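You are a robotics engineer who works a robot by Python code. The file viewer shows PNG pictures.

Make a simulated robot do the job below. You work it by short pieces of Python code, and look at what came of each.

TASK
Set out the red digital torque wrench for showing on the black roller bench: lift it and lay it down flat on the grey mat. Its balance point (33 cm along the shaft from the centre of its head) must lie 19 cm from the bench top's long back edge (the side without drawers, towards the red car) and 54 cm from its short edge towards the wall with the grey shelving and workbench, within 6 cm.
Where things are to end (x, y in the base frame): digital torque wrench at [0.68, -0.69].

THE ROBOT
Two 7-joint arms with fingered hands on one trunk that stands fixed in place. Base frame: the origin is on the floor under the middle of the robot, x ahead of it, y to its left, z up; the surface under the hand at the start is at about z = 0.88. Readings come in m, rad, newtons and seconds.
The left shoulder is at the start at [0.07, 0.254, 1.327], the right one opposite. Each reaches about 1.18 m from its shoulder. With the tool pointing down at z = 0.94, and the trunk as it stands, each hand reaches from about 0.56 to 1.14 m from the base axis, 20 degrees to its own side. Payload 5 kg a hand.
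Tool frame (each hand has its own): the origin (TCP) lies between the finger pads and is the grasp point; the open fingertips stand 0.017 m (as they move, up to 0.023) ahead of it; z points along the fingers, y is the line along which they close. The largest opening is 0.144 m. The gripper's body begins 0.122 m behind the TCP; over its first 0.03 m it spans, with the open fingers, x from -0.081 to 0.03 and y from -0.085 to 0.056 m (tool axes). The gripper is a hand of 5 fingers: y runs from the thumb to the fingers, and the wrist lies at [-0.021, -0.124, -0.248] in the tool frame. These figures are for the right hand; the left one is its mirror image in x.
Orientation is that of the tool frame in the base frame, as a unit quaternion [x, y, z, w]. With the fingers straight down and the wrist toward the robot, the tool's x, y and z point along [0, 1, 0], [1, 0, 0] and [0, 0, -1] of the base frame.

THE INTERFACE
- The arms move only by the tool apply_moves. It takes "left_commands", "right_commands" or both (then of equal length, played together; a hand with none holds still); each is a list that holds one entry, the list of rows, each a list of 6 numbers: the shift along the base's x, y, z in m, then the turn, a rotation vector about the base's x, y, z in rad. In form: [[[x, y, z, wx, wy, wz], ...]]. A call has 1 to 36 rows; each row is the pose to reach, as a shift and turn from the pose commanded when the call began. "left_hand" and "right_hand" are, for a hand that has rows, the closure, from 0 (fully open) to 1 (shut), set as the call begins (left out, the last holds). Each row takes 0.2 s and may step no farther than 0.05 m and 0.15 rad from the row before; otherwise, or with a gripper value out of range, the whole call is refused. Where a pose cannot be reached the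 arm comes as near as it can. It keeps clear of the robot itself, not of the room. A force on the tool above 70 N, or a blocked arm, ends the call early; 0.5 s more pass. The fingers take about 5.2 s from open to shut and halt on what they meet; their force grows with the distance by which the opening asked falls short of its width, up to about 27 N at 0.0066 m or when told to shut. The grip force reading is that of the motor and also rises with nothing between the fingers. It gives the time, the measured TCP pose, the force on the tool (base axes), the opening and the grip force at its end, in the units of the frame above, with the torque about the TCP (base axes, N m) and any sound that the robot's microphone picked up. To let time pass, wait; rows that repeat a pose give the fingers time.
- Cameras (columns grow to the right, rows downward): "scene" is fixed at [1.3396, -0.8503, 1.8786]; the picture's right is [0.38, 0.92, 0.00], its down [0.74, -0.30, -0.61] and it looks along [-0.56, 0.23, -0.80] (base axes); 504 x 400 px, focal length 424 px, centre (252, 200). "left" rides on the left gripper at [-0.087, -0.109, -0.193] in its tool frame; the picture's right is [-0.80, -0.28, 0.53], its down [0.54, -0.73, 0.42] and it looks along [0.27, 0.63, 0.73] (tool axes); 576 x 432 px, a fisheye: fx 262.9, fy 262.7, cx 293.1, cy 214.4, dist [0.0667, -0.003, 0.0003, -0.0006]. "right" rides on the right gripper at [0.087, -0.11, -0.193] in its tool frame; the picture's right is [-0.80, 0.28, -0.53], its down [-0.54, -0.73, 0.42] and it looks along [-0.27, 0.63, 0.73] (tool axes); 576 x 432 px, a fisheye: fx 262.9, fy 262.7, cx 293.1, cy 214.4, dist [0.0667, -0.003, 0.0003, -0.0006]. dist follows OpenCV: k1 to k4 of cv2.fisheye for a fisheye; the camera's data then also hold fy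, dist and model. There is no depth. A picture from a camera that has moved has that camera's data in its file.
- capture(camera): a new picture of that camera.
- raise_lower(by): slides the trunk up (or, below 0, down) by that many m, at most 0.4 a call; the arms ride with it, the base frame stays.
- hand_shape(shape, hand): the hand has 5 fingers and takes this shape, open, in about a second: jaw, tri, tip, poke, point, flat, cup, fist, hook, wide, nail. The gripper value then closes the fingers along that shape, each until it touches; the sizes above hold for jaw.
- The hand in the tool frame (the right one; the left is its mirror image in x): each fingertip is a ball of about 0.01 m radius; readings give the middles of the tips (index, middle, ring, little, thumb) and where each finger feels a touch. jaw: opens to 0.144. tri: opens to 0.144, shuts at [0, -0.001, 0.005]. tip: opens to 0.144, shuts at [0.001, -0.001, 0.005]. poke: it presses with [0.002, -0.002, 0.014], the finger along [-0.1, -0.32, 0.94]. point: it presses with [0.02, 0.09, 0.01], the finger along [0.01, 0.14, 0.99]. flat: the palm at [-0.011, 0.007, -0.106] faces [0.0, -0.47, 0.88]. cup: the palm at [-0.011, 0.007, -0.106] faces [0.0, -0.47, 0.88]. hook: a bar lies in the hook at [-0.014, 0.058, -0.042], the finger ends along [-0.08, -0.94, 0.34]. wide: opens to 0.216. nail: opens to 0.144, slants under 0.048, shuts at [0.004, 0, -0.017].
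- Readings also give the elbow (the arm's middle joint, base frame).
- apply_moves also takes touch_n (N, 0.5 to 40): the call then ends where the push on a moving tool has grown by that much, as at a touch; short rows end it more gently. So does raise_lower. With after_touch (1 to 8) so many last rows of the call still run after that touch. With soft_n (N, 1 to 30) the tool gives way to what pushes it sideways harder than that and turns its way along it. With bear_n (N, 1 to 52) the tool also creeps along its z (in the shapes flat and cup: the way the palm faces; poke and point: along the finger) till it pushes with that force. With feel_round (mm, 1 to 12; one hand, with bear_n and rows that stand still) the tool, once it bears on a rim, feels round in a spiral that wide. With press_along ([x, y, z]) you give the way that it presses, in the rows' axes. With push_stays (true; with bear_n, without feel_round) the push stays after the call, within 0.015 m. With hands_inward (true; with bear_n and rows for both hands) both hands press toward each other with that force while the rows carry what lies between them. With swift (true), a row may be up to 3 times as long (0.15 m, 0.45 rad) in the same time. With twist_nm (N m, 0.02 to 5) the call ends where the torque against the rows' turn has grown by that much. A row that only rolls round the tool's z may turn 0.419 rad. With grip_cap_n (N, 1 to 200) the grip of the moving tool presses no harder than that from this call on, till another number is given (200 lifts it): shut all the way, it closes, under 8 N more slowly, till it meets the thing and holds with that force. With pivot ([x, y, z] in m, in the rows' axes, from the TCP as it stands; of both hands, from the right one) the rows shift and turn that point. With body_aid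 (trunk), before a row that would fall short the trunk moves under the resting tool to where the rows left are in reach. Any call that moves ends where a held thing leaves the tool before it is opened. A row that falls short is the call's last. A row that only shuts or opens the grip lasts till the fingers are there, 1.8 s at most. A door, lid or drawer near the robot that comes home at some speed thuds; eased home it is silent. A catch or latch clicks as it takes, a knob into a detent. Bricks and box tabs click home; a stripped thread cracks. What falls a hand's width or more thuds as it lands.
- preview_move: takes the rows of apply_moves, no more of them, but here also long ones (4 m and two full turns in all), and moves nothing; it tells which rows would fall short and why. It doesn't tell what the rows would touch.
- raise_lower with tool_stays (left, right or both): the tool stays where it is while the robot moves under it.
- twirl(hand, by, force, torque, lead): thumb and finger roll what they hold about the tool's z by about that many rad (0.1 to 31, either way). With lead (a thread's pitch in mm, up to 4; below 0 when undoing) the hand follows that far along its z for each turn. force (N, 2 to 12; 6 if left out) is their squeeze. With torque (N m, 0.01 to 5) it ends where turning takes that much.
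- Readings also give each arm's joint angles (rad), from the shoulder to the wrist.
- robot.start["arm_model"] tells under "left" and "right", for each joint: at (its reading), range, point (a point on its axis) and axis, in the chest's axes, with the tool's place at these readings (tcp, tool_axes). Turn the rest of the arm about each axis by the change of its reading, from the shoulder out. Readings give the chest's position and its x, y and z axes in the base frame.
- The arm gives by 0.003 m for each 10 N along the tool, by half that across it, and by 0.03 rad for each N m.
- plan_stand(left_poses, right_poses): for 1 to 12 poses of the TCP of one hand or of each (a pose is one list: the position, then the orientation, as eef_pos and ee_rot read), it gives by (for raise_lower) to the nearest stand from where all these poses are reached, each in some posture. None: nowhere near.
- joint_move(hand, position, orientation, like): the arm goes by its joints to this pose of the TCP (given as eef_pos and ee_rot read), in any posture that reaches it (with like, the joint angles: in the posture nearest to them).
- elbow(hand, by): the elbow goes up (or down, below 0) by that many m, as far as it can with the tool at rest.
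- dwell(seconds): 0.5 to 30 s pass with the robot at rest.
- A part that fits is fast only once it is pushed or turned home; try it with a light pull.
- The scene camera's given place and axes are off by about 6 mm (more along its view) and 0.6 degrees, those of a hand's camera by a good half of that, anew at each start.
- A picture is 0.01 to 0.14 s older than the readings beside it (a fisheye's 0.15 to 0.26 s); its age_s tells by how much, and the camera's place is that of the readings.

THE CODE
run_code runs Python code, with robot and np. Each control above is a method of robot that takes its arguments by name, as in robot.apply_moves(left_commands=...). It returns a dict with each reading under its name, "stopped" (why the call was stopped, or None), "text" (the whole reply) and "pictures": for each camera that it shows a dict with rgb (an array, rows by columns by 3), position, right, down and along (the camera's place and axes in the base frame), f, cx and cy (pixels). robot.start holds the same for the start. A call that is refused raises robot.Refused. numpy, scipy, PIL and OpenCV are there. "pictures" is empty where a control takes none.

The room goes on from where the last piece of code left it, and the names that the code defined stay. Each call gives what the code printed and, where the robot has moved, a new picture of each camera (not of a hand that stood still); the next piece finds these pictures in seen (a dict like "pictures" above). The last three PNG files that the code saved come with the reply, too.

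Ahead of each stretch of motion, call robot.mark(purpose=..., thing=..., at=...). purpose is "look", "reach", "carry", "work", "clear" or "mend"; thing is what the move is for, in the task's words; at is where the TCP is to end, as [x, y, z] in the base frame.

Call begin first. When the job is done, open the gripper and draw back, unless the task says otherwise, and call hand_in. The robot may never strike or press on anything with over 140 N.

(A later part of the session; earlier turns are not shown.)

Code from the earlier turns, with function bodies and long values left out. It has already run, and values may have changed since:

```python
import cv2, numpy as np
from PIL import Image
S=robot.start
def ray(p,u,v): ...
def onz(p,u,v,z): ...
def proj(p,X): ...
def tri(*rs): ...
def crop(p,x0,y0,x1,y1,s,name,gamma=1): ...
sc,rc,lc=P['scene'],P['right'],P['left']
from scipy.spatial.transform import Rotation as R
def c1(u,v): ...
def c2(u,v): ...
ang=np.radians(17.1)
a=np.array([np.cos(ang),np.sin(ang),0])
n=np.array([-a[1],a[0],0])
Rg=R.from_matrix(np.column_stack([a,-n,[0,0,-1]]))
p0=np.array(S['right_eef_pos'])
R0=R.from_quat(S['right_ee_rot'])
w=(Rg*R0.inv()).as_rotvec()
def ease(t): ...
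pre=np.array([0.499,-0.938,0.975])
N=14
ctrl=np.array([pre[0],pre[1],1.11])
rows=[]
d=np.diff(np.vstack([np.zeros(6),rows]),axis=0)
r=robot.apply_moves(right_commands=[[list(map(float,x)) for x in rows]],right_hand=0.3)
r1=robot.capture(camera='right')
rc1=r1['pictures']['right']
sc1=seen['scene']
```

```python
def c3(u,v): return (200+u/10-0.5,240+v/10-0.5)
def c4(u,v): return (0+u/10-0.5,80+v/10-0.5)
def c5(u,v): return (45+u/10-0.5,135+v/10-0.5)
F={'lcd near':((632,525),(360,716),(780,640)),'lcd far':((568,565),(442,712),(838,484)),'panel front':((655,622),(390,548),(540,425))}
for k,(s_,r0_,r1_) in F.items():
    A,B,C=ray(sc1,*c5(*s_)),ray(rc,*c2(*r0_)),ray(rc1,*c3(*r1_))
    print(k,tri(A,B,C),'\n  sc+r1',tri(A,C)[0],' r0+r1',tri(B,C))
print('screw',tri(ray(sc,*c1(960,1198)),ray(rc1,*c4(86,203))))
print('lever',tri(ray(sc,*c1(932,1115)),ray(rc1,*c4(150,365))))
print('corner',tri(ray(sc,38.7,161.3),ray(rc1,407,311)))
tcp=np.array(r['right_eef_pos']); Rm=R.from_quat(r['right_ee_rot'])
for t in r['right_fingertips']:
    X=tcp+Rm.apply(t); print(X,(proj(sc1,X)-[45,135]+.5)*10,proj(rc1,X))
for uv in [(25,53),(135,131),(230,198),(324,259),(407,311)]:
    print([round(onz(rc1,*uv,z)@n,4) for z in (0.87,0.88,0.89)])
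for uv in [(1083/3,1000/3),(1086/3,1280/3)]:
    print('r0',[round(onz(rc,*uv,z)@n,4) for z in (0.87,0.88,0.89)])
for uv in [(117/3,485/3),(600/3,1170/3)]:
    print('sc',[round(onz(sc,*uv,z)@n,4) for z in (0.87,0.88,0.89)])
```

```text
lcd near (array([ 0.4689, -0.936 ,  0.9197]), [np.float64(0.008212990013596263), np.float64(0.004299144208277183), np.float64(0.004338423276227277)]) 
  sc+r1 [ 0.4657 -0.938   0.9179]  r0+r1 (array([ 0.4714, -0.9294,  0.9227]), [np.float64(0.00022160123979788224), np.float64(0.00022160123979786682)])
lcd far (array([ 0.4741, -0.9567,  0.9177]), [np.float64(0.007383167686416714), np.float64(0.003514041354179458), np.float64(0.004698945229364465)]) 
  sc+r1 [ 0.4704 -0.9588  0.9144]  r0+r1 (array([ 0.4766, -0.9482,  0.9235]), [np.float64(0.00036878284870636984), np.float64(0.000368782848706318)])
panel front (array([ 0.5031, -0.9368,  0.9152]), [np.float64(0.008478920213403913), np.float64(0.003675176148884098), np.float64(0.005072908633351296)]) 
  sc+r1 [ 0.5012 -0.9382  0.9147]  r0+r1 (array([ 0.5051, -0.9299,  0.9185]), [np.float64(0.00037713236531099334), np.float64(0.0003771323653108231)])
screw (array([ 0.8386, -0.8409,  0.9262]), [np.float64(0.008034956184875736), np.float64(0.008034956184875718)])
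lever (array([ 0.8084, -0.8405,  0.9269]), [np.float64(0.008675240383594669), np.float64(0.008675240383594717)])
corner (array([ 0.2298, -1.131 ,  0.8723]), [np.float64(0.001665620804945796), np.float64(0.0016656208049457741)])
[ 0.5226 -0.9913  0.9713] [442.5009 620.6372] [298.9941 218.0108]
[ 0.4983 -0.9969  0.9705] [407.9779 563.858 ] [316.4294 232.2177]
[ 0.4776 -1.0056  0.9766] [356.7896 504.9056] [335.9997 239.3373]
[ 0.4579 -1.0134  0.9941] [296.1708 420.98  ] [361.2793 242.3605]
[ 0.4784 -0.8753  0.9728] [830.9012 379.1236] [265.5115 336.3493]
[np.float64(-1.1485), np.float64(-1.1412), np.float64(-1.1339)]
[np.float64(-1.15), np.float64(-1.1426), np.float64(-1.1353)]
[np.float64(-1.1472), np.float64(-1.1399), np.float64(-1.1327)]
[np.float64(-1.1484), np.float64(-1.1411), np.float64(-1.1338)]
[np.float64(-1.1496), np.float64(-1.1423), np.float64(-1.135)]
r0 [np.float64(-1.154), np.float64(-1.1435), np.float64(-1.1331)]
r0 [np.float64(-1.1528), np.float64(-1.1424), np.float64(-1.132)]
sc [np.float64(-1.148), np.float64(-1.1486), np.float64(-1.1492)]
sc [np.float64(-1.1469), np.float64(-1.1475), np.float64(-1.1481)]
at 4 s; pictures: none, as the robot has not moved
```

```python
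def L(rows): return [[list(map(float,x)) for x in rows]]
def show(r):
    print('stopped',r['stopped']); print('\n'.join(l for l in r['text'].split('\n') if not l.startswith(('left','chest','trunk'))))
g=0.209*a-1.038*n+np.array([0,0,0.902]); print(g)
dv=g-np.array(r['right_eef_pos'])
N=6
rows=[np.r_[dv[:2]*ease(min(1,i/4)),dv[2]*ease(i/N),0,0,0] for i in range(1,N+1)]
robot.mark(purpose='reach',thing='red digital torque wrench',at=list(map(float,g)))
r=robot.apply_moves(right_commands=L(rows)); show(r)
if r['stopped'] is None and np.linalg.norm(r['right_ft_force'])<4:
    r=robot.apply_moves(right_commands=L([np.zeros(6)]),right_hand=1.0); show(r)
```

```text
[ 0.505  -0.9307  0.902 ]
stopped None
time_s: 5.5
right_eef_pos: [0.5059, -0.9313, 0.9022]
right_ee_rot: [0.989, 0.15, -0.001, 0.002]
right_ft_force: [0.2, 0.8, 0.0]
right_ft_torque: [-0.03, 0.01, -0.02]
right_opening: 0.1026
right_grip_force: 0.1
right_shape: jaw
right_fingertips: [[0.0084, 0.0612, 0.0051], [-0.0165, 0.0594, 0.0061], [-0.0389, 0.0616, 0.0001], [-0.0601, 0.0632, -0.0174], [0.0003, -0.0627, 0.0035]]
right_joint angles: [-0.202, 0.976, 0.536, 1.545, 0.44, -1.405, 0.932]
right_elbow: [0.0492, -0.6517, 1.0776]
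right joints allow a turn about the tool's z of: [2.094, -2.269]
stopped None
time_s: 9.0
right_eef_pos: [0.5061, -0.9314, 0.9017]
right_ee_rot: [0.989, 0.151, -0.001, 0.001]
right_ft_force: [0.9, -1.0, -0.2]
right_mean force: [0.07, -0.61, 0.16]
right_ft_torque: [-0.05, -0.03, 0.14]
right_opening: 0.0346
right_grip_force: 26.7
right_shape: jaw
right_fingertips: [[0.0082, 0.024, 0.0071], [-0.0161, 0.0268, 0.005], [-0.0388, 0.0268, 0.0], [-0.0602, 0.059, -0.0165], [-0.0001, -0.0299, 0.0048]]
right_touch: [[0.0067, 0.0176, 0.0049], [-0.0161, 0.0195, 0.0039], [-0.0393, 0.0187, 0.0007], -, [-0.001, -0.0224, 0.0032]]
right_joint angles: [-0.204, 0.974, 0.536, 1.546, 0.44, -1.401, 0.932]
right_elbow: [0.0492, -0.6523, 1.0773]
right joints allow a turn about the tool's z of: [2.094, -2.269]
at 9 s; pictures: scene, right
```

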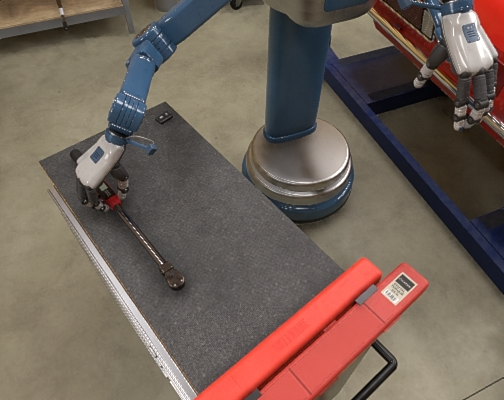

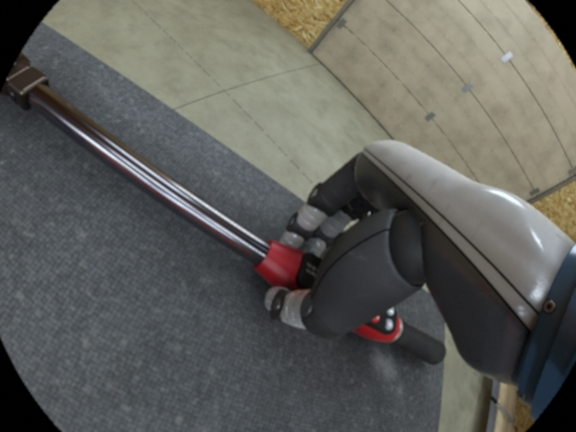

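```python
rcg=seen['right']; pg=np.array(r['right_eef_pos'])
robot.mark(purpose='carry',thing='red digital torque wrench',at=list(map(float,pg+[0,0,0.05])))
N=6
r=robot.apply_moves(right_commands=L([[0,0,0.05*ease(i/N),0,0,0] for i in range(1,N+1)])); show(r)
```

```text
stopped None
time_s: 10.6
right_eef_pos: [0.5067, -0.9308, 0.9512]
right_ee_rot: [0.989, 0.149, -0.003, 0.001]
right_ft_force: [-0.3, 0.0, -13.9]
right_ft_torque: [-0.01, 0.14, 0.05]
right_opening: 0.0337
right_grip_force: 27.2
right_shape: jaw
right_fingertips: [[0.0082, 0.024, 0.0071], [-0.0162, 0.0254, 0.0048], [-0.0389, 0.0262, -0.0005], [-0.0616, 0.0588, -0.0171], [0.0015, -0.0298, 0.0047]]
right_touch: [[0.0073, 0.0176, 0.0047], [-0.0153, 0.018, 0.0034], [-0.0382, 0.0186, -0.0007], -, [-0.0015, -0.0221, 0.0033]]
right_joint angles: [-0.194, 1.009, 0.583, 1.587, 0.468, -1.485, 0.909]
right_elbow: [0.0542, -0.6587, 1.0936]
right joints allow a turn about the tool's z of: [2.094, -2.269]
at 11 s; pictures: scene, right
```

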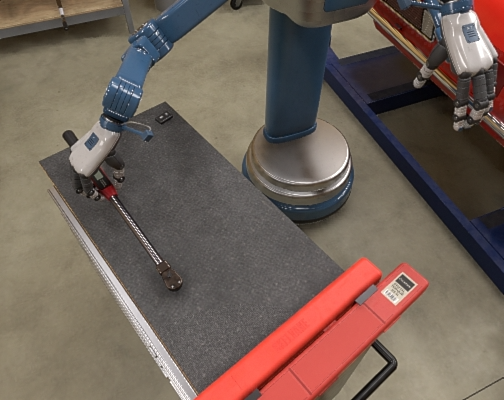

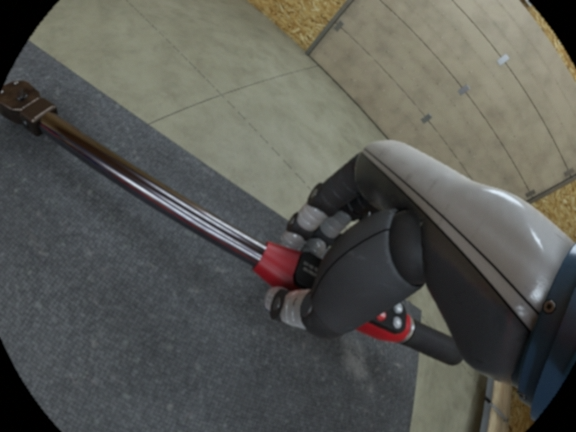

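```python
r2=robot.dwell(seconds=0.5); show(r2)
rc2=robot.capture(camera='right')['pictures']['right']; sc2=robot.capture(camera='scene')['pictures']['scene']
crop(rc2,0,60,90,160,10,'c4.png',0.6)
crop(sc2,55,125,205,305,8,'c1.png',0.7)
crop(rc2,220,190,470,380,5,'c3.png',0.8)
```

```text
stopped None
time_s: 11.1
right_eef_pos: [0.5067, -0.9309, 0.9508]
right_ee_rot: [0.989, 0.149, -0.003, 0.001]
right_ft_force: [-0.5, 0.3, -13.3]
right_mean force: [0.16, 0.64, -13.69]
right_ft_torque: [-0.03, 0.1, 0.04]
right_opening: 0.0337
right_grip_force: 27.3
right_shape: jaw
right_fingertips: [[0.0082, 0.024, 0.0071], [-0.0162, 0.0254, 0.0048], [-0.0389, 0.0262, -0.0005], [-0.0616, 0.0588, -0.0171], [0.0015, -0.0298, 0.0047]]
right_touch: [[0.0064, 0.0163, 0.0054], [-0.0159, 0.0178, 0.0043], [-0.0393, 0.0178, -0.0011], -, [-0.0012, -0.0224, 0.002]]
right_joint angles: [-0.194, 1.009, 0.583, 1.585, 0.468, -1.485, 0.909]
right_elbow: [0.0551, -0.658, 1.0932]
at 11 s; pictures: scene, c4.png, c1.png, c3.png
```

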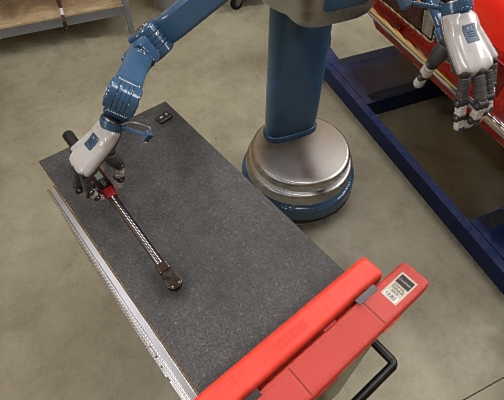

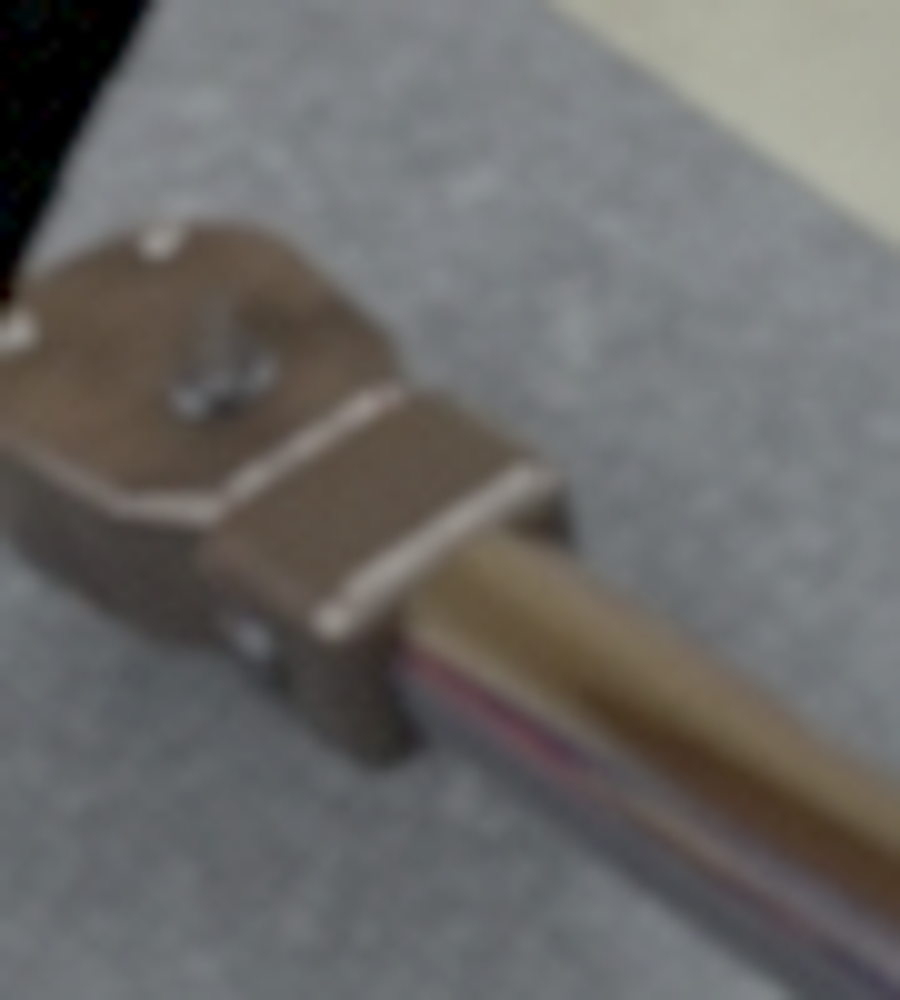

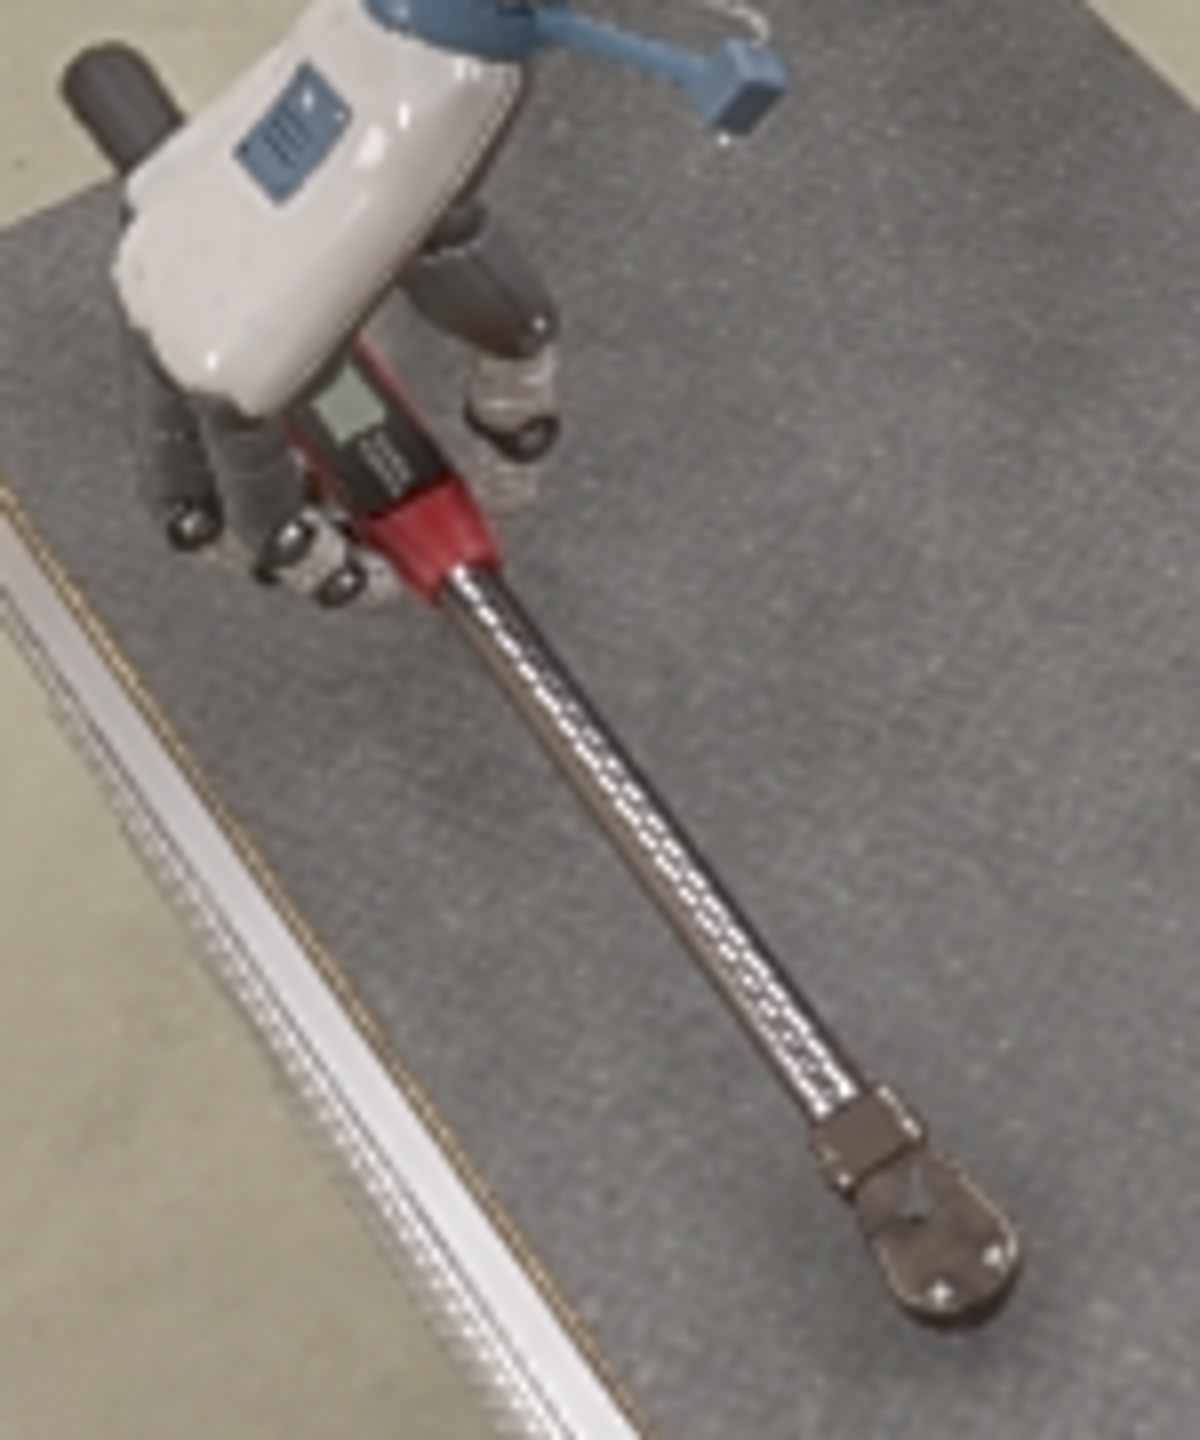

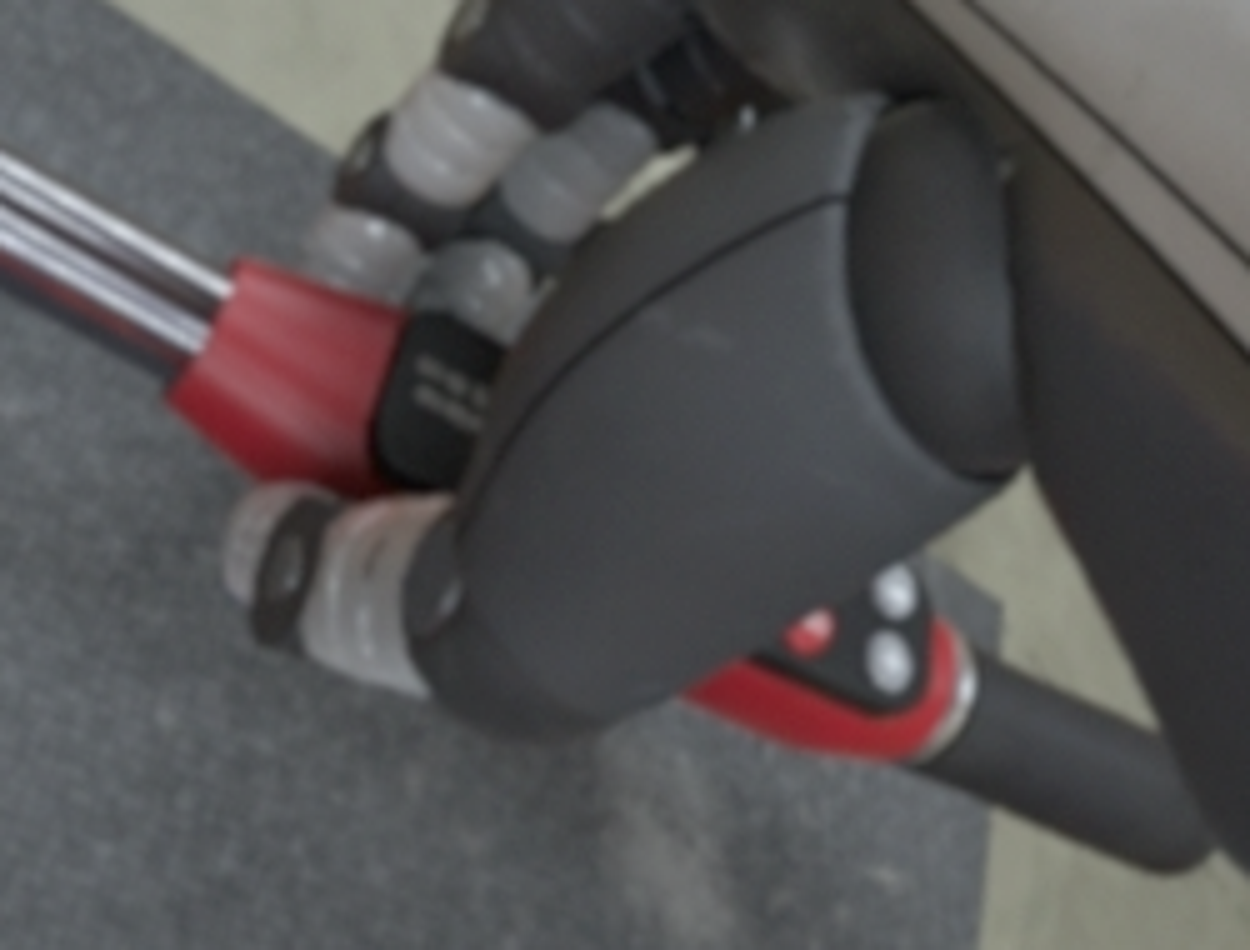

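```python
print('screw',tri(ray(sc2,55+942/8-.5,125+1292/8-.5),ray(rc2,16-.5,60+24.2-.5)))
print('screw2',tri(ray(sc2,55+993/8-.5,125+1255/8-.5),ray(rc2,1.6-.5,60+33.2-.5)))
print('lever',tri(ray(sc2,55+915/8-.5,125+1203/8-.5),ray(rc2,22-.5,60+37-.5)))
print(r2['right_ft_torque'], r['right_ft_torque'])
# shift between the two hand pictures at rest
g1=cv2.cvtColor(r['pictures']['right']['rgb'],cv2.COLOR_RGB2GRAY) if r['pictures'] else None
g2=cv2.cvtColor(rc2['rgb'],cv2.COLOR_RGB2GRAY)
if g1 is not None:
    pts=np.float32([[[22,97]],[[33,122]],[[398,322]],[[16,84]]])
    q,st,e=cv2.calcOpticalFlowPyrLK(g2,g1,pts,None,winSize=(15,15)); print(q-pts)
print(robot.capture(camera='right').keys())
```

```text
screw (array([ 0.8397, -0.8473,  0.9231]), [np.float64(0.008056370751040291), np.float64(0.008056370751040173)])
screw2 (array([ 0.8337, -0.8292,  0.9239]), [np.float64(0.008115960245881569), np.float64(0.008115960245881714)])
lever (array([ 0.8101, -0.8465,  0.928 ]), [np.float64(0.008269772297184909), np.float64(0.008269772297184964)])
[-0.03, 0.1, 0.04] [-0.01, 0.14, 0.05]
dict_keys(['stopped', 'text', 'taken', 'pictures'])
at 11 s; pictures: none, as the robot has not moved
```

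```python
crop(sc,152,255,192,297,24,'c1.png',0.6)
# rectified top view of the head from the first scene picture
zz=0.926
A_,N_=np.meshgrid(np.arange(0.47,0.59,0.000125),np.arange(-1.0,-1.09,-0.000125))
X=A_[...,None]*a+N_[...,None]*n+np.array([0,0,zz])
d=X-sc['position']; u=sc['cx']+sc['f']*(d@sc['right'])/(d@sc['along']); v=sc['cy']+sc['f']*(d@sc['down'])/(d@sc['along'])
im=cv2.remap(sc['rgb'],u.astype('f4'),v.astype('f4'),cv2.INTER_CUBIC)
Image.fromarray((255*(im/255.)**0.6).astype('u1')).save('c1.png')
pf=onz(sc1,*c5(655,622),0.9147); print('panel front',pf@a,pf@n)
for z in (0.9147,0.917,0.92):
    print([onz(sc1,*c5(*uv),z)@a for uv in [(655,622),(632,525),(568,565)]])
print(np.array([0.4714,-0.9294,0])@a,np.array([0.4766,-0.9482,0])@a,pg@a)
```

```text
panel front 0.19607844966883212 -1.0476721410994956
[np.float64(0.19607844966883212), np.float64(0.1594835370365228), np.float64(0.1611404597539821)]
[np.float64(0.1980691567796767), np.float64(0.1615615647190597), np.float64(0.16321453378754067)]
[np.float64(0.2006657312720824), np.float64(0.16427203560932516), np.float64(0.1659198477443562)]
0.17727974890502948 0.17672191446761348 0.20985768586806694
at 11 s; pictures: c1.png
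```

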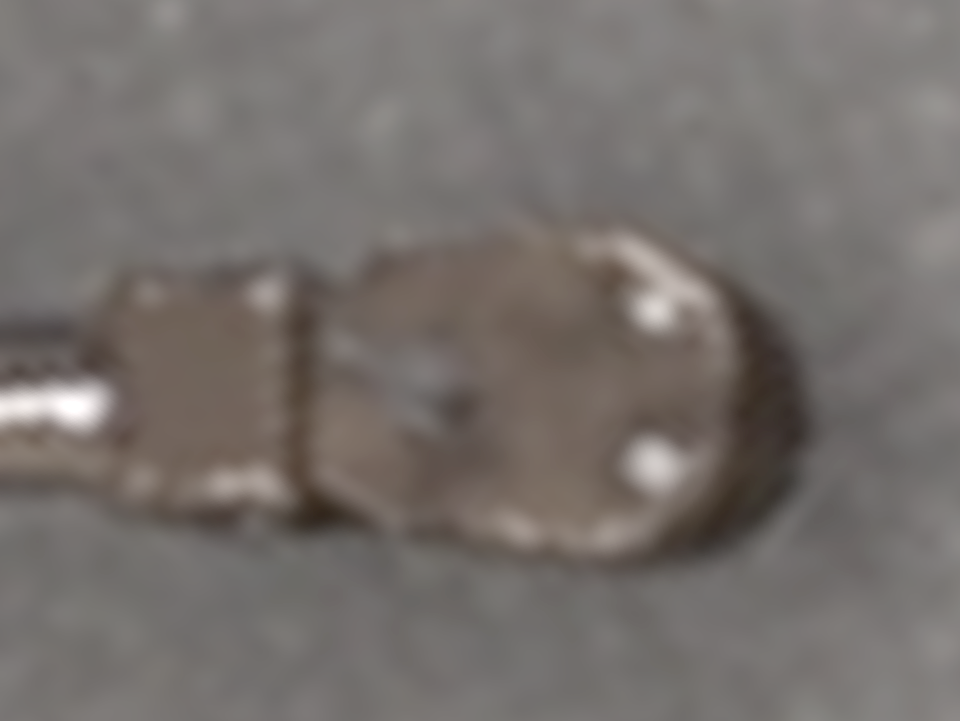

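```python
robot.mark(purpose='mend',thing='red digital torque wrench',at=list(map(float,pg+0.012*a)))
N=6
r=robot.apply_moves(right_commands=L([[0,0,-0.049*ease(i/N),0,0,0] for i in range(1,N+1)])); show(r)
if r['stopped'] is None and r['right_ft_force'][2]>-10:
    dv=0.012*a+np.array([0,0,-0.001])+0.001*n
    r=robot.apply_moves(right_commands=L([np.zeros(6)]+[np.r_[dv*ease(i/3),0,0,0] for i in range(1,4)]),right_hand=0.65); show(r)
    r=robot.apply_moves(right_commands=L([np.zeros(6)]),right_hand=1.0); show(r)
```

```text
stopped None
time_s: 12.6
right_eef_pos: [0.5078, -0.9299, 0.9044]
right_ee_rot: [0.989, 0.15, 0.002, 0.001]
right_ft_force: [1.0, 1.2, -9.4]
right_ft_torque: [-0.01, -0.1, 0.01]
right_opening: 0.0337
right_grip_force: 27.0
right_shape: jaw
right_fingertips: [[0.0082, 0.024, 0.0071], [-0.0162, 0.0254, 0.0048], [-0.0389, 0.0262, -0.0005], [-0.0616, 0.0588, -0.0171], [0.0015, -0.0298, 0.0047]]
right_touch: [[0.0069, 0.0168, 0.0047], [-0.0161, 0.019, 0.0034], [-0.0391, 0.0176, 0.0011], -, [-0.0016, -0.0223, 0.0036]]
right_joint angles: [-0.202, 0.97, 0.545, 1.552, 0.44, -1.407, 0.929]
right_elbow: [0.0527, -0.6513, 1.0746]
right joints allow a turn about the tool's z of: [2.094, -2.269]
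stopped None
time_s: 14.9
right_eef_pos: [0.5161, -0.9265, 0.9028]
right_ee_rot: [0.989, 0.149, -0.001, 0.0]
right_ft_force: [0.5, -0.6, 0.5]
right_ft_torque: [0.0, 0.04, -0.03]
right_opening: 0.0497
right_grip_force: 0.1
right_shape: jaw
right_fingertips: [[0.0088, 0.0343, 0.0056], [-0.0169, 0.035, 0.0058], [-0.0392, 0.0353, -0.0001], [-0.0597, 0.0576, -0.0168], [0.0002, -0.0365, 0.0049]]
right_joint angles: [-0.171, 0.977, 0.506, 1.539, 0.431, -1.414, 0.941]
right_elbow: [0.0593, -0.6479, 1.078]
right joints allow a turn about the tool's z of: [2.094, -2.269]
stopped None
time_s: 16.4
right_eef_pos: [0.5163, -0.9267, 0.9017]
right_ee_rot: [0.988, 0.152, -0.001, 0.002]
right_ft_force: [0.5, -0.8, 0.0]
right_mean force: [0.4, -0.71, 0.11]
right_ft_torque: [-0.05, 0.03, 0.08]
right_opening: 0.032
right_grip_force: 26.6
right_shape: jaw
right_fingertips: [[0.0083, 0.0218, 0.0059], [-0.0152, 0.0261, 0.0051], [-0.0389, 0.026, 0.0003], [-0.0607, 0.0275, -0.0167], [0.0007, -0.0268, 0.0041]]
right_touch: [[0.0069, 0.0149, 0.0057], [-0.0158, 0.0191, 0.0051], [-0.0393, 0.0187, 0.0009], -, [-0.001, -0.019, 0.0035]]
right_joint angles: [-0.171, 0.976, 0.506, 1.538, 0.431, -1.41, 0.937]
right_elbow: [0.0593, -0.6479, 1.078]
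right joints allow a turn about the tool's z of: [2.094, -2.269]
at 16 s; pictures: scene, right
```

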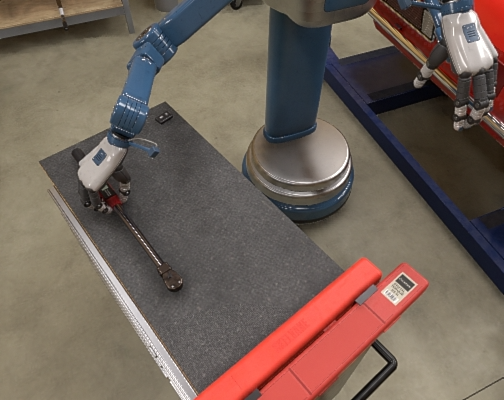

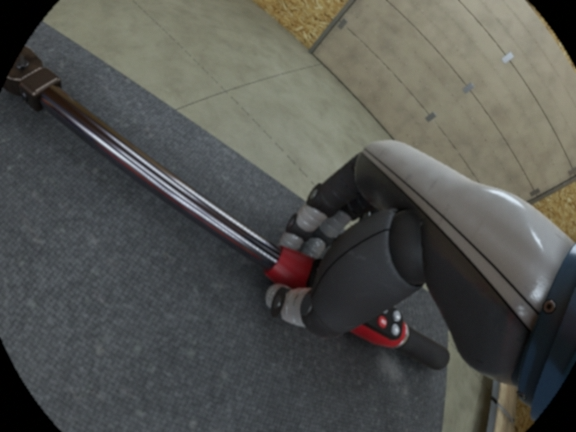

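```python
rcg=seen['right']; scg=seen['scene']; pg=np.array(r['right_eef_pos'])
robot.mark(purpose='carry',thing='red digital torque wrench',at=list(map(float,pg+[0,0,0.05])))
N=7
r=robot.apply_moves(right_commands=L([[0,0,0.05*ease(i/N),0,0,0] for i in range(1,N+1)])); show(r)
```

```text
stopped stopped in row 6 (right hand): the held thing left the tool; the commanded pose is now the measured one
time_s: 17.9
right_eef_pos: [0.518, -0.9268, 0.9486]
right_ee_rot: [0.989, 0.149, -0.001, 0.001]
right_ft_force: [-0.2, 0.4, -0.1]
right_ft_torque: [0.05, 0.05, -0.02]
right_opening: 0.0126
right_grip_force: 0.1
right_shape: jaw
right_fingertips: [[0.008, 0.0138, 0.0052], [-0.0161, 0.0178, 0.0046], [-0.0385, 0.0215, 0.0], [-0.0624, 0.0167, -0.0169], [0.0005, -0.0167, 0.0038]]
right_joint angles: [-0.164, 1.016, 0.541, 1.571, 0.466, -1.48, 0.929]
right_elbow: [0.0601, -0.6572, 1.0953]
right joints allow a turn about the tool's z of: [2.094, -2.269]
stopped in row 6 (right hand): the held thing left the tool; the commanded pose is now the measured one
at 18 s; pictures: scene, right
```

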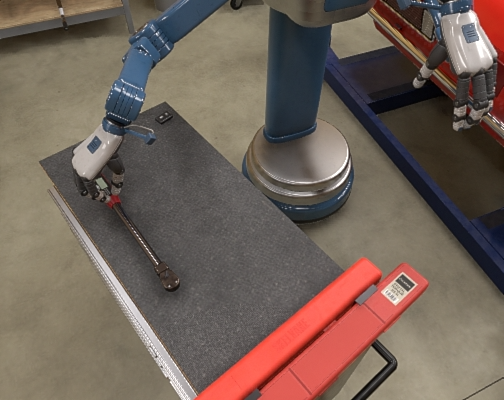

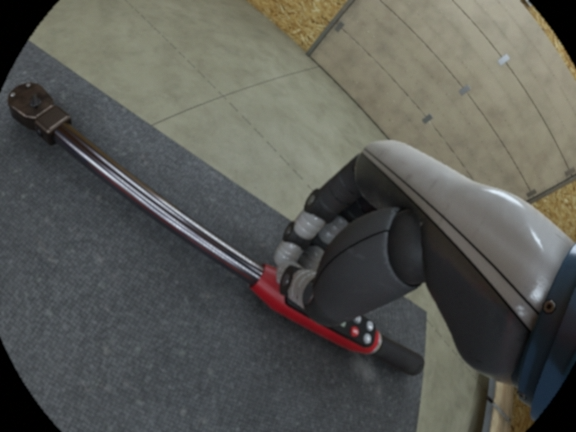

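```python
rc3=robot.capture(camera='right')['pictures']['right']; sc3=robot.capture(camera='scene')['pictures']['scene']
def projN(p,X):
    d=X-p['position']; x,y,z=d@p['right'],d@p['down'],d@p['along']
    if p.get('model')=='fisheye':
        r_=np.hypot(x,y); th=np.arctan2(r_,z); k=p['dist']; td=th*(1+k[0]*th**2+k[1]*th**4+k[2]*th**6+k[3]*th**8)
        return p['cx']+p['f']*td*x/r_,p['cy']+p['fy']*td*y/r_
    return p['cx']+p['f']*x/z,p['cy']+p['f']*y/z
def top(p,z,a0,a1,n0,n1,s,gam=0.7,step=0.01):
    A_,N_=np.meshgrid(np.arange(a0,a1-1e-9,s),np.arange(n0,n1+1e-9,-s))
    X=A_[...,None]*a+N_[...,None]*n+np.array([0,0,z]); u,v=projN(p,X)
    im=cv2.remap(p['rgb'],u.astype('f4'),v.astype('f4'),cv2.INTER_CUBIC); im=(255*(im/255.)**gam).astype('u1')
    for x in np.arange(a0,a1,step):
        for y in np.arange(n0,n1,-step):
            cv2.circle(im,(int(round((x-a0)/s)),int(round((n0-y)/s))),1,(255,255,0),-1)
    for x in np.arange(a0,a1,step*2): cv2.putText(im,'%.2f'%x,(int((x-a0)/s)-14,12),0,0.4,(0,255,255))
    for y in np.arange(n0,n1,-step*2): cv2.putText(im,'%.2f'%y,(0,int((n0-y)/s)+4),0,0.4,(0,255,255))
    return im
Image.fromarray(np.vstack([top(p,0.904,0.06,0.36,-1.0,-1.08,0.0002) for p in (rc,rc1,rc3)])).save('t1.png')
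Image.fromarray(np.vstack([top(p,0.906,-0.08,0.6,-0.99,-1.10,0.0004,step=0.02) for p in (rc1,rc3,sc,sc3)])).save('t2.png')
crop(rc3,220,200,440,390,6,'c3.png',0.8)
```

```text
at 18 s; pictures: t1.png, t2.png, c3.png
```

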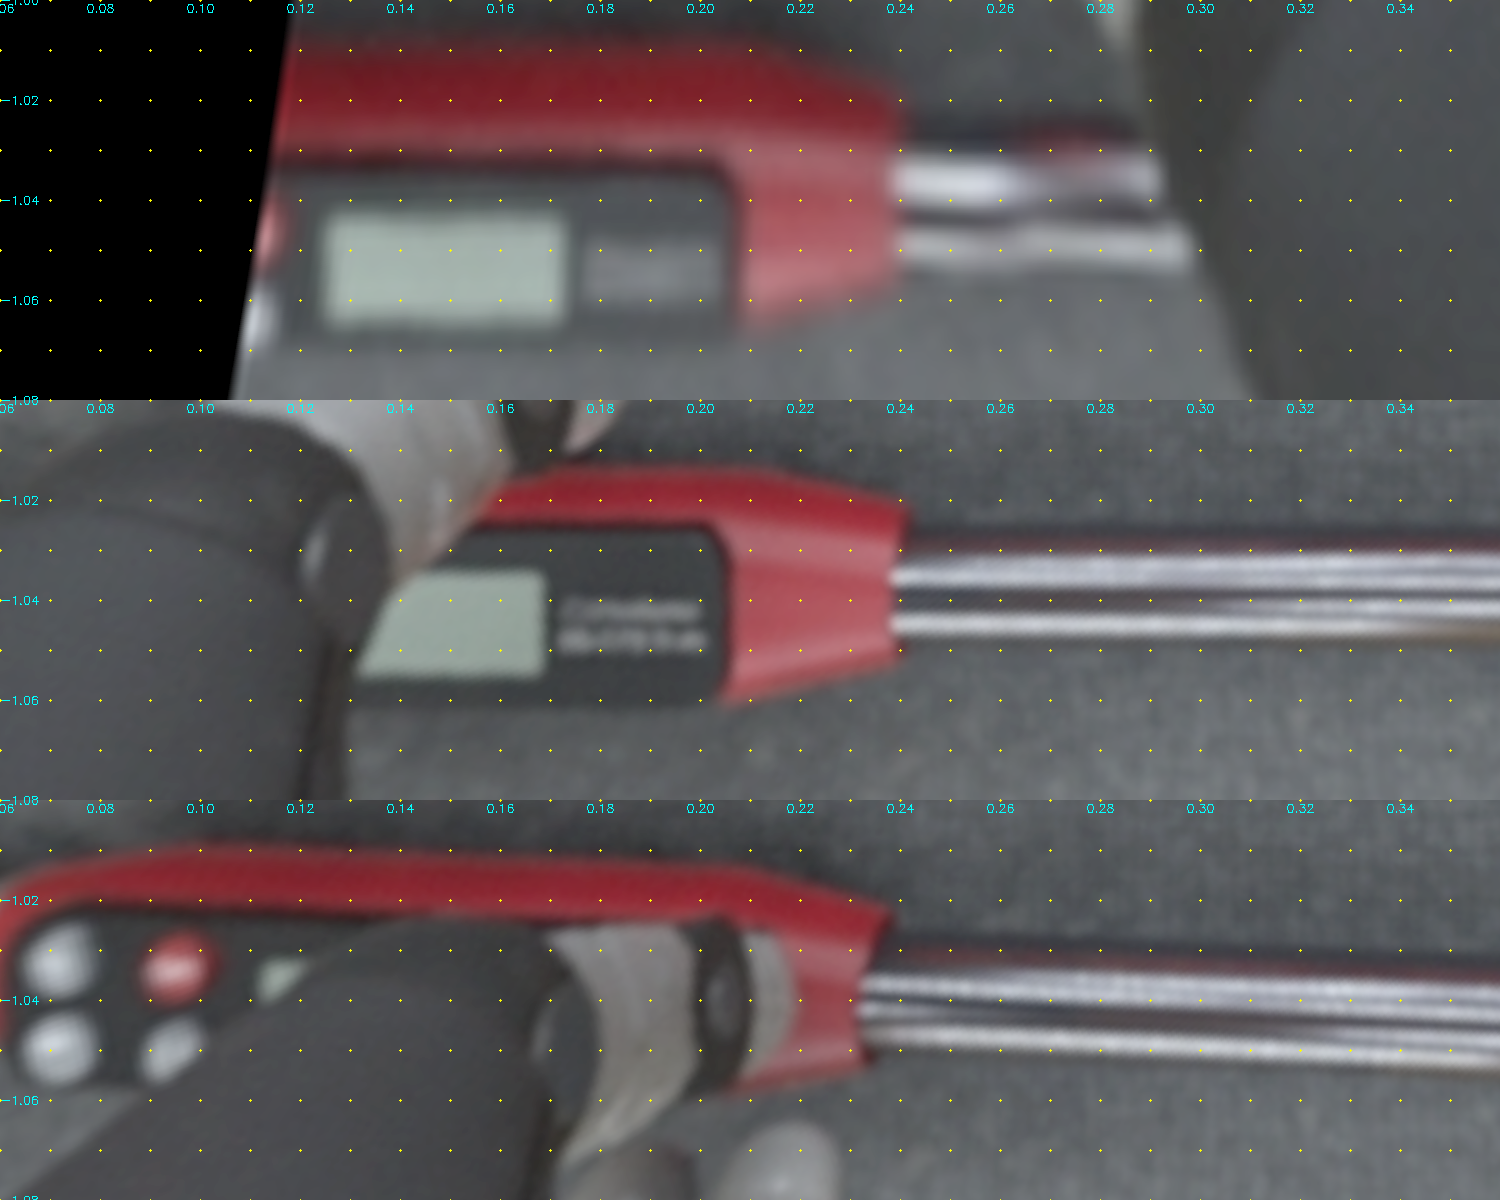

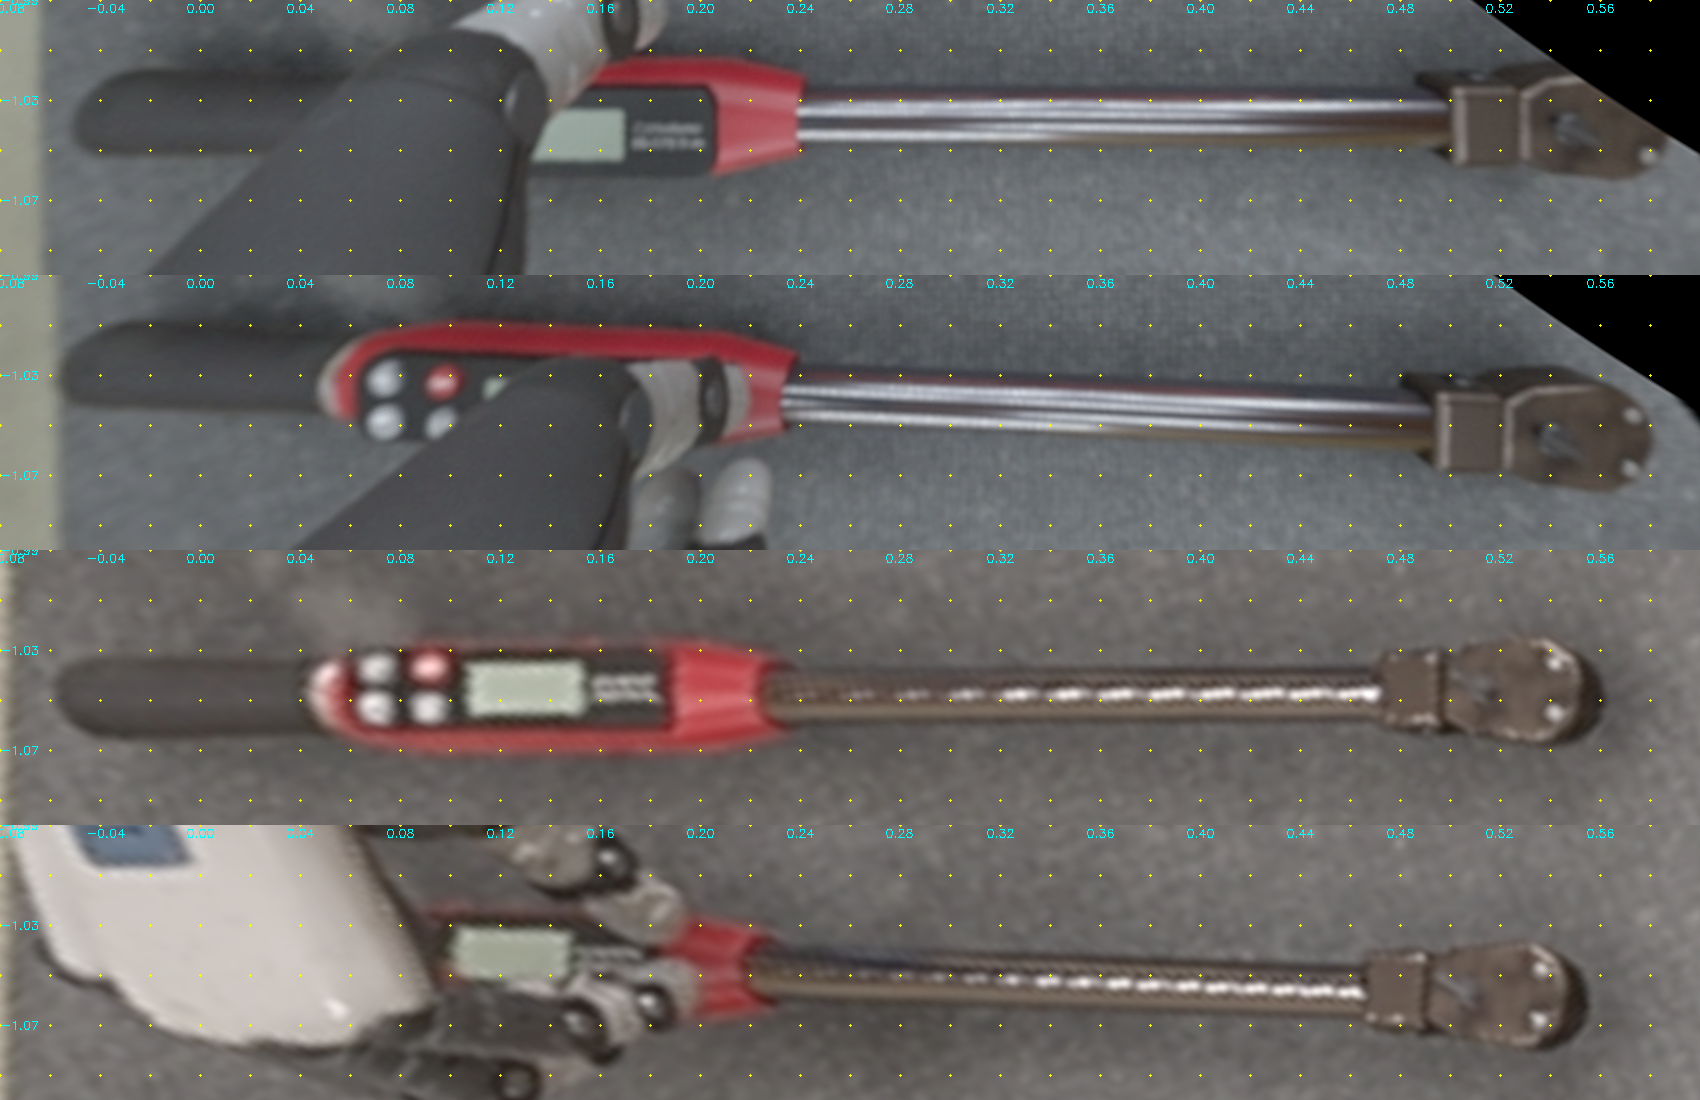

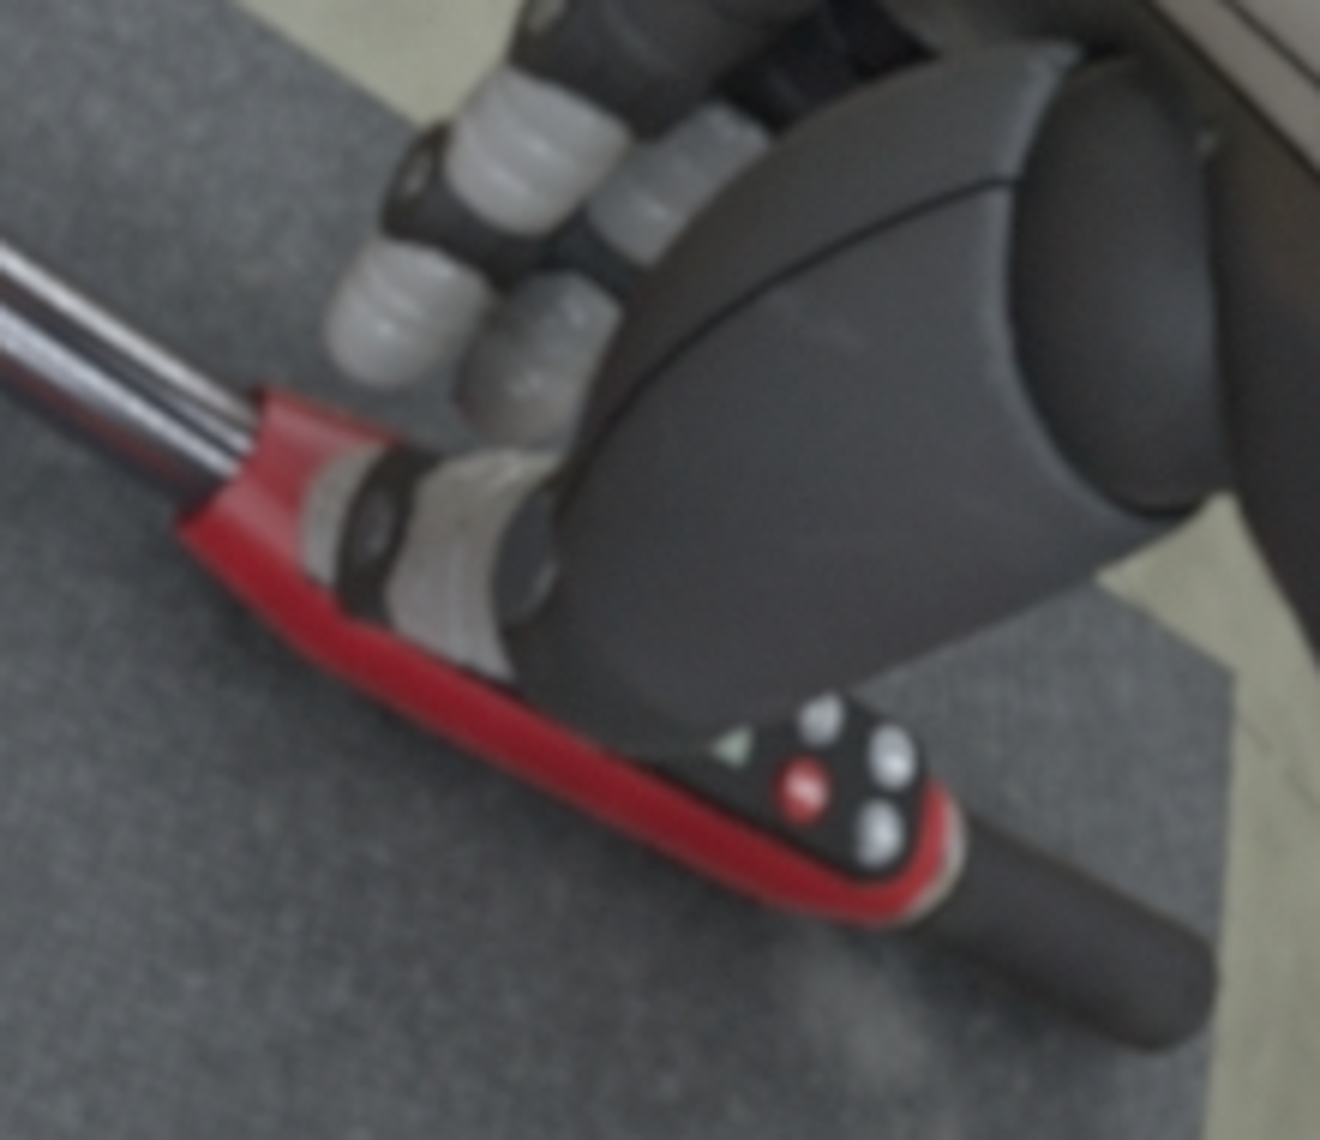

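```python
Z=np.array([0,0,1.])
def dirs(deg): t=np.radians(deg); return np.array([np.cos(t),np.sin(t),0]),np.array([-np.sin(t),np.cos(t),0])
a2,n2=dirs(14.9); xh,nh=dirs(14.9+17); rho=np.radians(10)
Rg2=R.from_matrix(np.column_stack([np.cos(rho)*xh-np.sin(rho)*Z,-nh,-np.cos(rho)*Z-np.sin(rho)*xh]))
ts=0.2055*a-1.0372*n
g=ts+0.0054*a2+0.0026*n2+0.905*Z
p=np.array(r['right_eef_pos']); w=(Rg2*R.from_quat(r['right_ee_rot']).inv()).as_rotvec(); dv=g-p
print(g,dv,w)
rows=[]
for i in range(1,13):
    s=ease(min(1,i/9)); sz=ease(max(0,(i-6)/6))
    rows.append(np.r_[dv[:2]*s,dv[2]*sz,w*s])
pv=robot.preview_move(right_commands=L(rows+[np.r_[np.array([0.675,-0.69,0.95])-p,w],np.r_[np.array([0.675,-0.69,0.895])-p,w]]))['text']; print(pv)
if pv.startswith('every row'):
    robot.mark(purpose='mend',thing='red digital torque wrench',at=[float(g[0]),float(g[1]),0.897])
    r=robot.apply_moves(right_commands=L(rows),right_hand=0.54); show(r)
    if r['stopped'] is None and np.linalg.norm(r['right_ft_force'])<3:
        rows=[[0,0,-0.0015*i,0,0,0] for i in range(1,10)]
        r=robot.apply_moves(right_commands=L(rows),touch_n=2); show(r)
```

```text
[ 0.5059 -0.927   0.905 ] [-0.0121 -0.0002 -0.0436] [-0.0702  0.1579  0.2569]
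every row is in reach
right fingertips at the last pose, as now bent (base frame): [[0.687, -0.696, 0.888], [0.668, -0.71, 0.892], [0.651, -0.725, 0.902], [0.633, -0.731, 0.923], [0.666, -0.678, 0.89]]
stopped None
time_s: 21.1
right_eef_pos: [0.5042, -0.9264, 0.9049]
right_ee_rot: [0.958, 0.273, -0.084, 0.024]
right_ft_force: [0.0, 0.6, 1.4]
right_ft_torque: [-0.01, 0.0, 0.01]
right_opening: 0.064
right_grip_force: 0.0
right_shape: jaw
right_fingertips: [[0.0084, 0.0436, 0.0057], [-0.0167, 0.0427, 0.0056], [-0.0396, 0.0447, 0.0004], [-0.0615, 0.0469, -0.0166], [-0.0002, -0.044, 0.0054]]
right_joint angles: [-0.248, 1.042, 0.483, 1.552, 0.49, -1.356, 0.714]
right_elbow: [0.0437, -0.6642, 1.1046]
right joints allow a turn about the tool's z of: [2.269, -2.094]
stopped stopped in row 6 (right hand): the force on the tool changed by as much as was asked; the commanded pose now lies on the row's line, as far along as the tool got
time_s: 22.8
right_eef_pos: [0.5053, -0.9261, 0.8993]
right_ee_rot: [0.958, 0.273, -0.083, 0.025]
right_ft_force: [-0.3, -1.5, -0.4]
right_ft_torque: [0.0, 0.02, 0.01]
right_opening: 0.0641
right_grip_force: 0.1
right_shape: jaw
right_fingertips: [[0.0082, 0.0425, 0.0063], [-0.0167, 0.0427, 0.0056], [-0.0396, 0.0447, 0.0004], [-0.0615, 0.0469, -0.0166], [-0.0002, -0.044, 0.0054]]
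right_touch: [[0.0138, 0.0445, 0.0168], -, -, -, -]
right_joint angles: [-0.244, 1.037, 0.478, 1.548, 0.483, -1.351, 0.717]
right_elbow: [0.045, -0.6649, 1.1021]
right joints allow a turn about the tool's z of: [2.269, -2.094]
stopped in row 6 (right hand): the force on the tool changed by as much as was asked; the commanded pose now lies on the row's line, as far along as the tool got
at 23 s; pictures: scene, right
```

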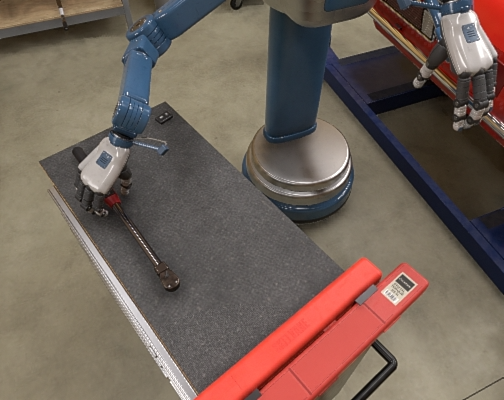

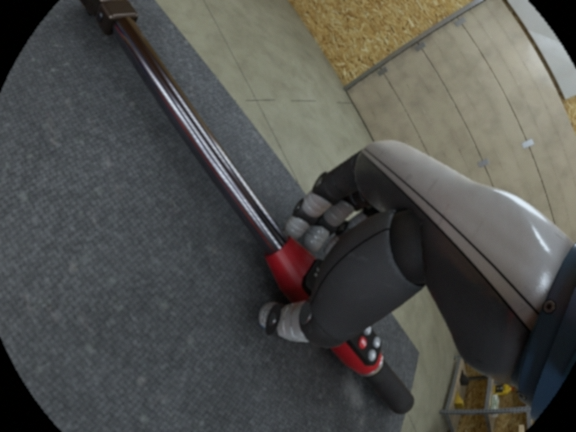

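```python
r=robot.apply_moves(right_commands=L([[0,0,0.0005,0,0,0]]*7),right_hand=1.0); show(r)
```

```text
stopped None
time_s: 25.6
right_eef_pos: [0.5053, -0.9263, 0.8998]
right_ee_rot: [0.958, 0.272, -0.084, 0.023]
right_ft_force: [-0.2, 0.9, 0.3]
right_mean force: [-0.37, 0.7, -0.15]
right_ft_torque: [0.02, 0.03, -0.04]
right_opening: 0.034
right_grip_force: 18.8
right_shape: jaw
right_fingertips: [[0.0083, 0.0277, 0.0049], [-0.0168, 0.0269, 0.0048], [-0.0386, 0.0231, 0.0007], [-0.0596, 0.0247, -0.0172], [0.0005, -0.026, 0.0042]]
right_touch: [[0.0087, 0.0205, 0.0026], [-0.0142, 0.0206, 0.0047], -, -, [-0.002, -0.0187, 0.0039]]
right_joint angles: [-0.244, 1.037, 0.478, 1.55, 0.485, -1.354, 0.717]
right_elbow: [0.0471, -0.6679, 1.1007]
right joints allow a turn about the tool's z of: [2.269, -2.094]
at 26 s; pictures: scene, right
```

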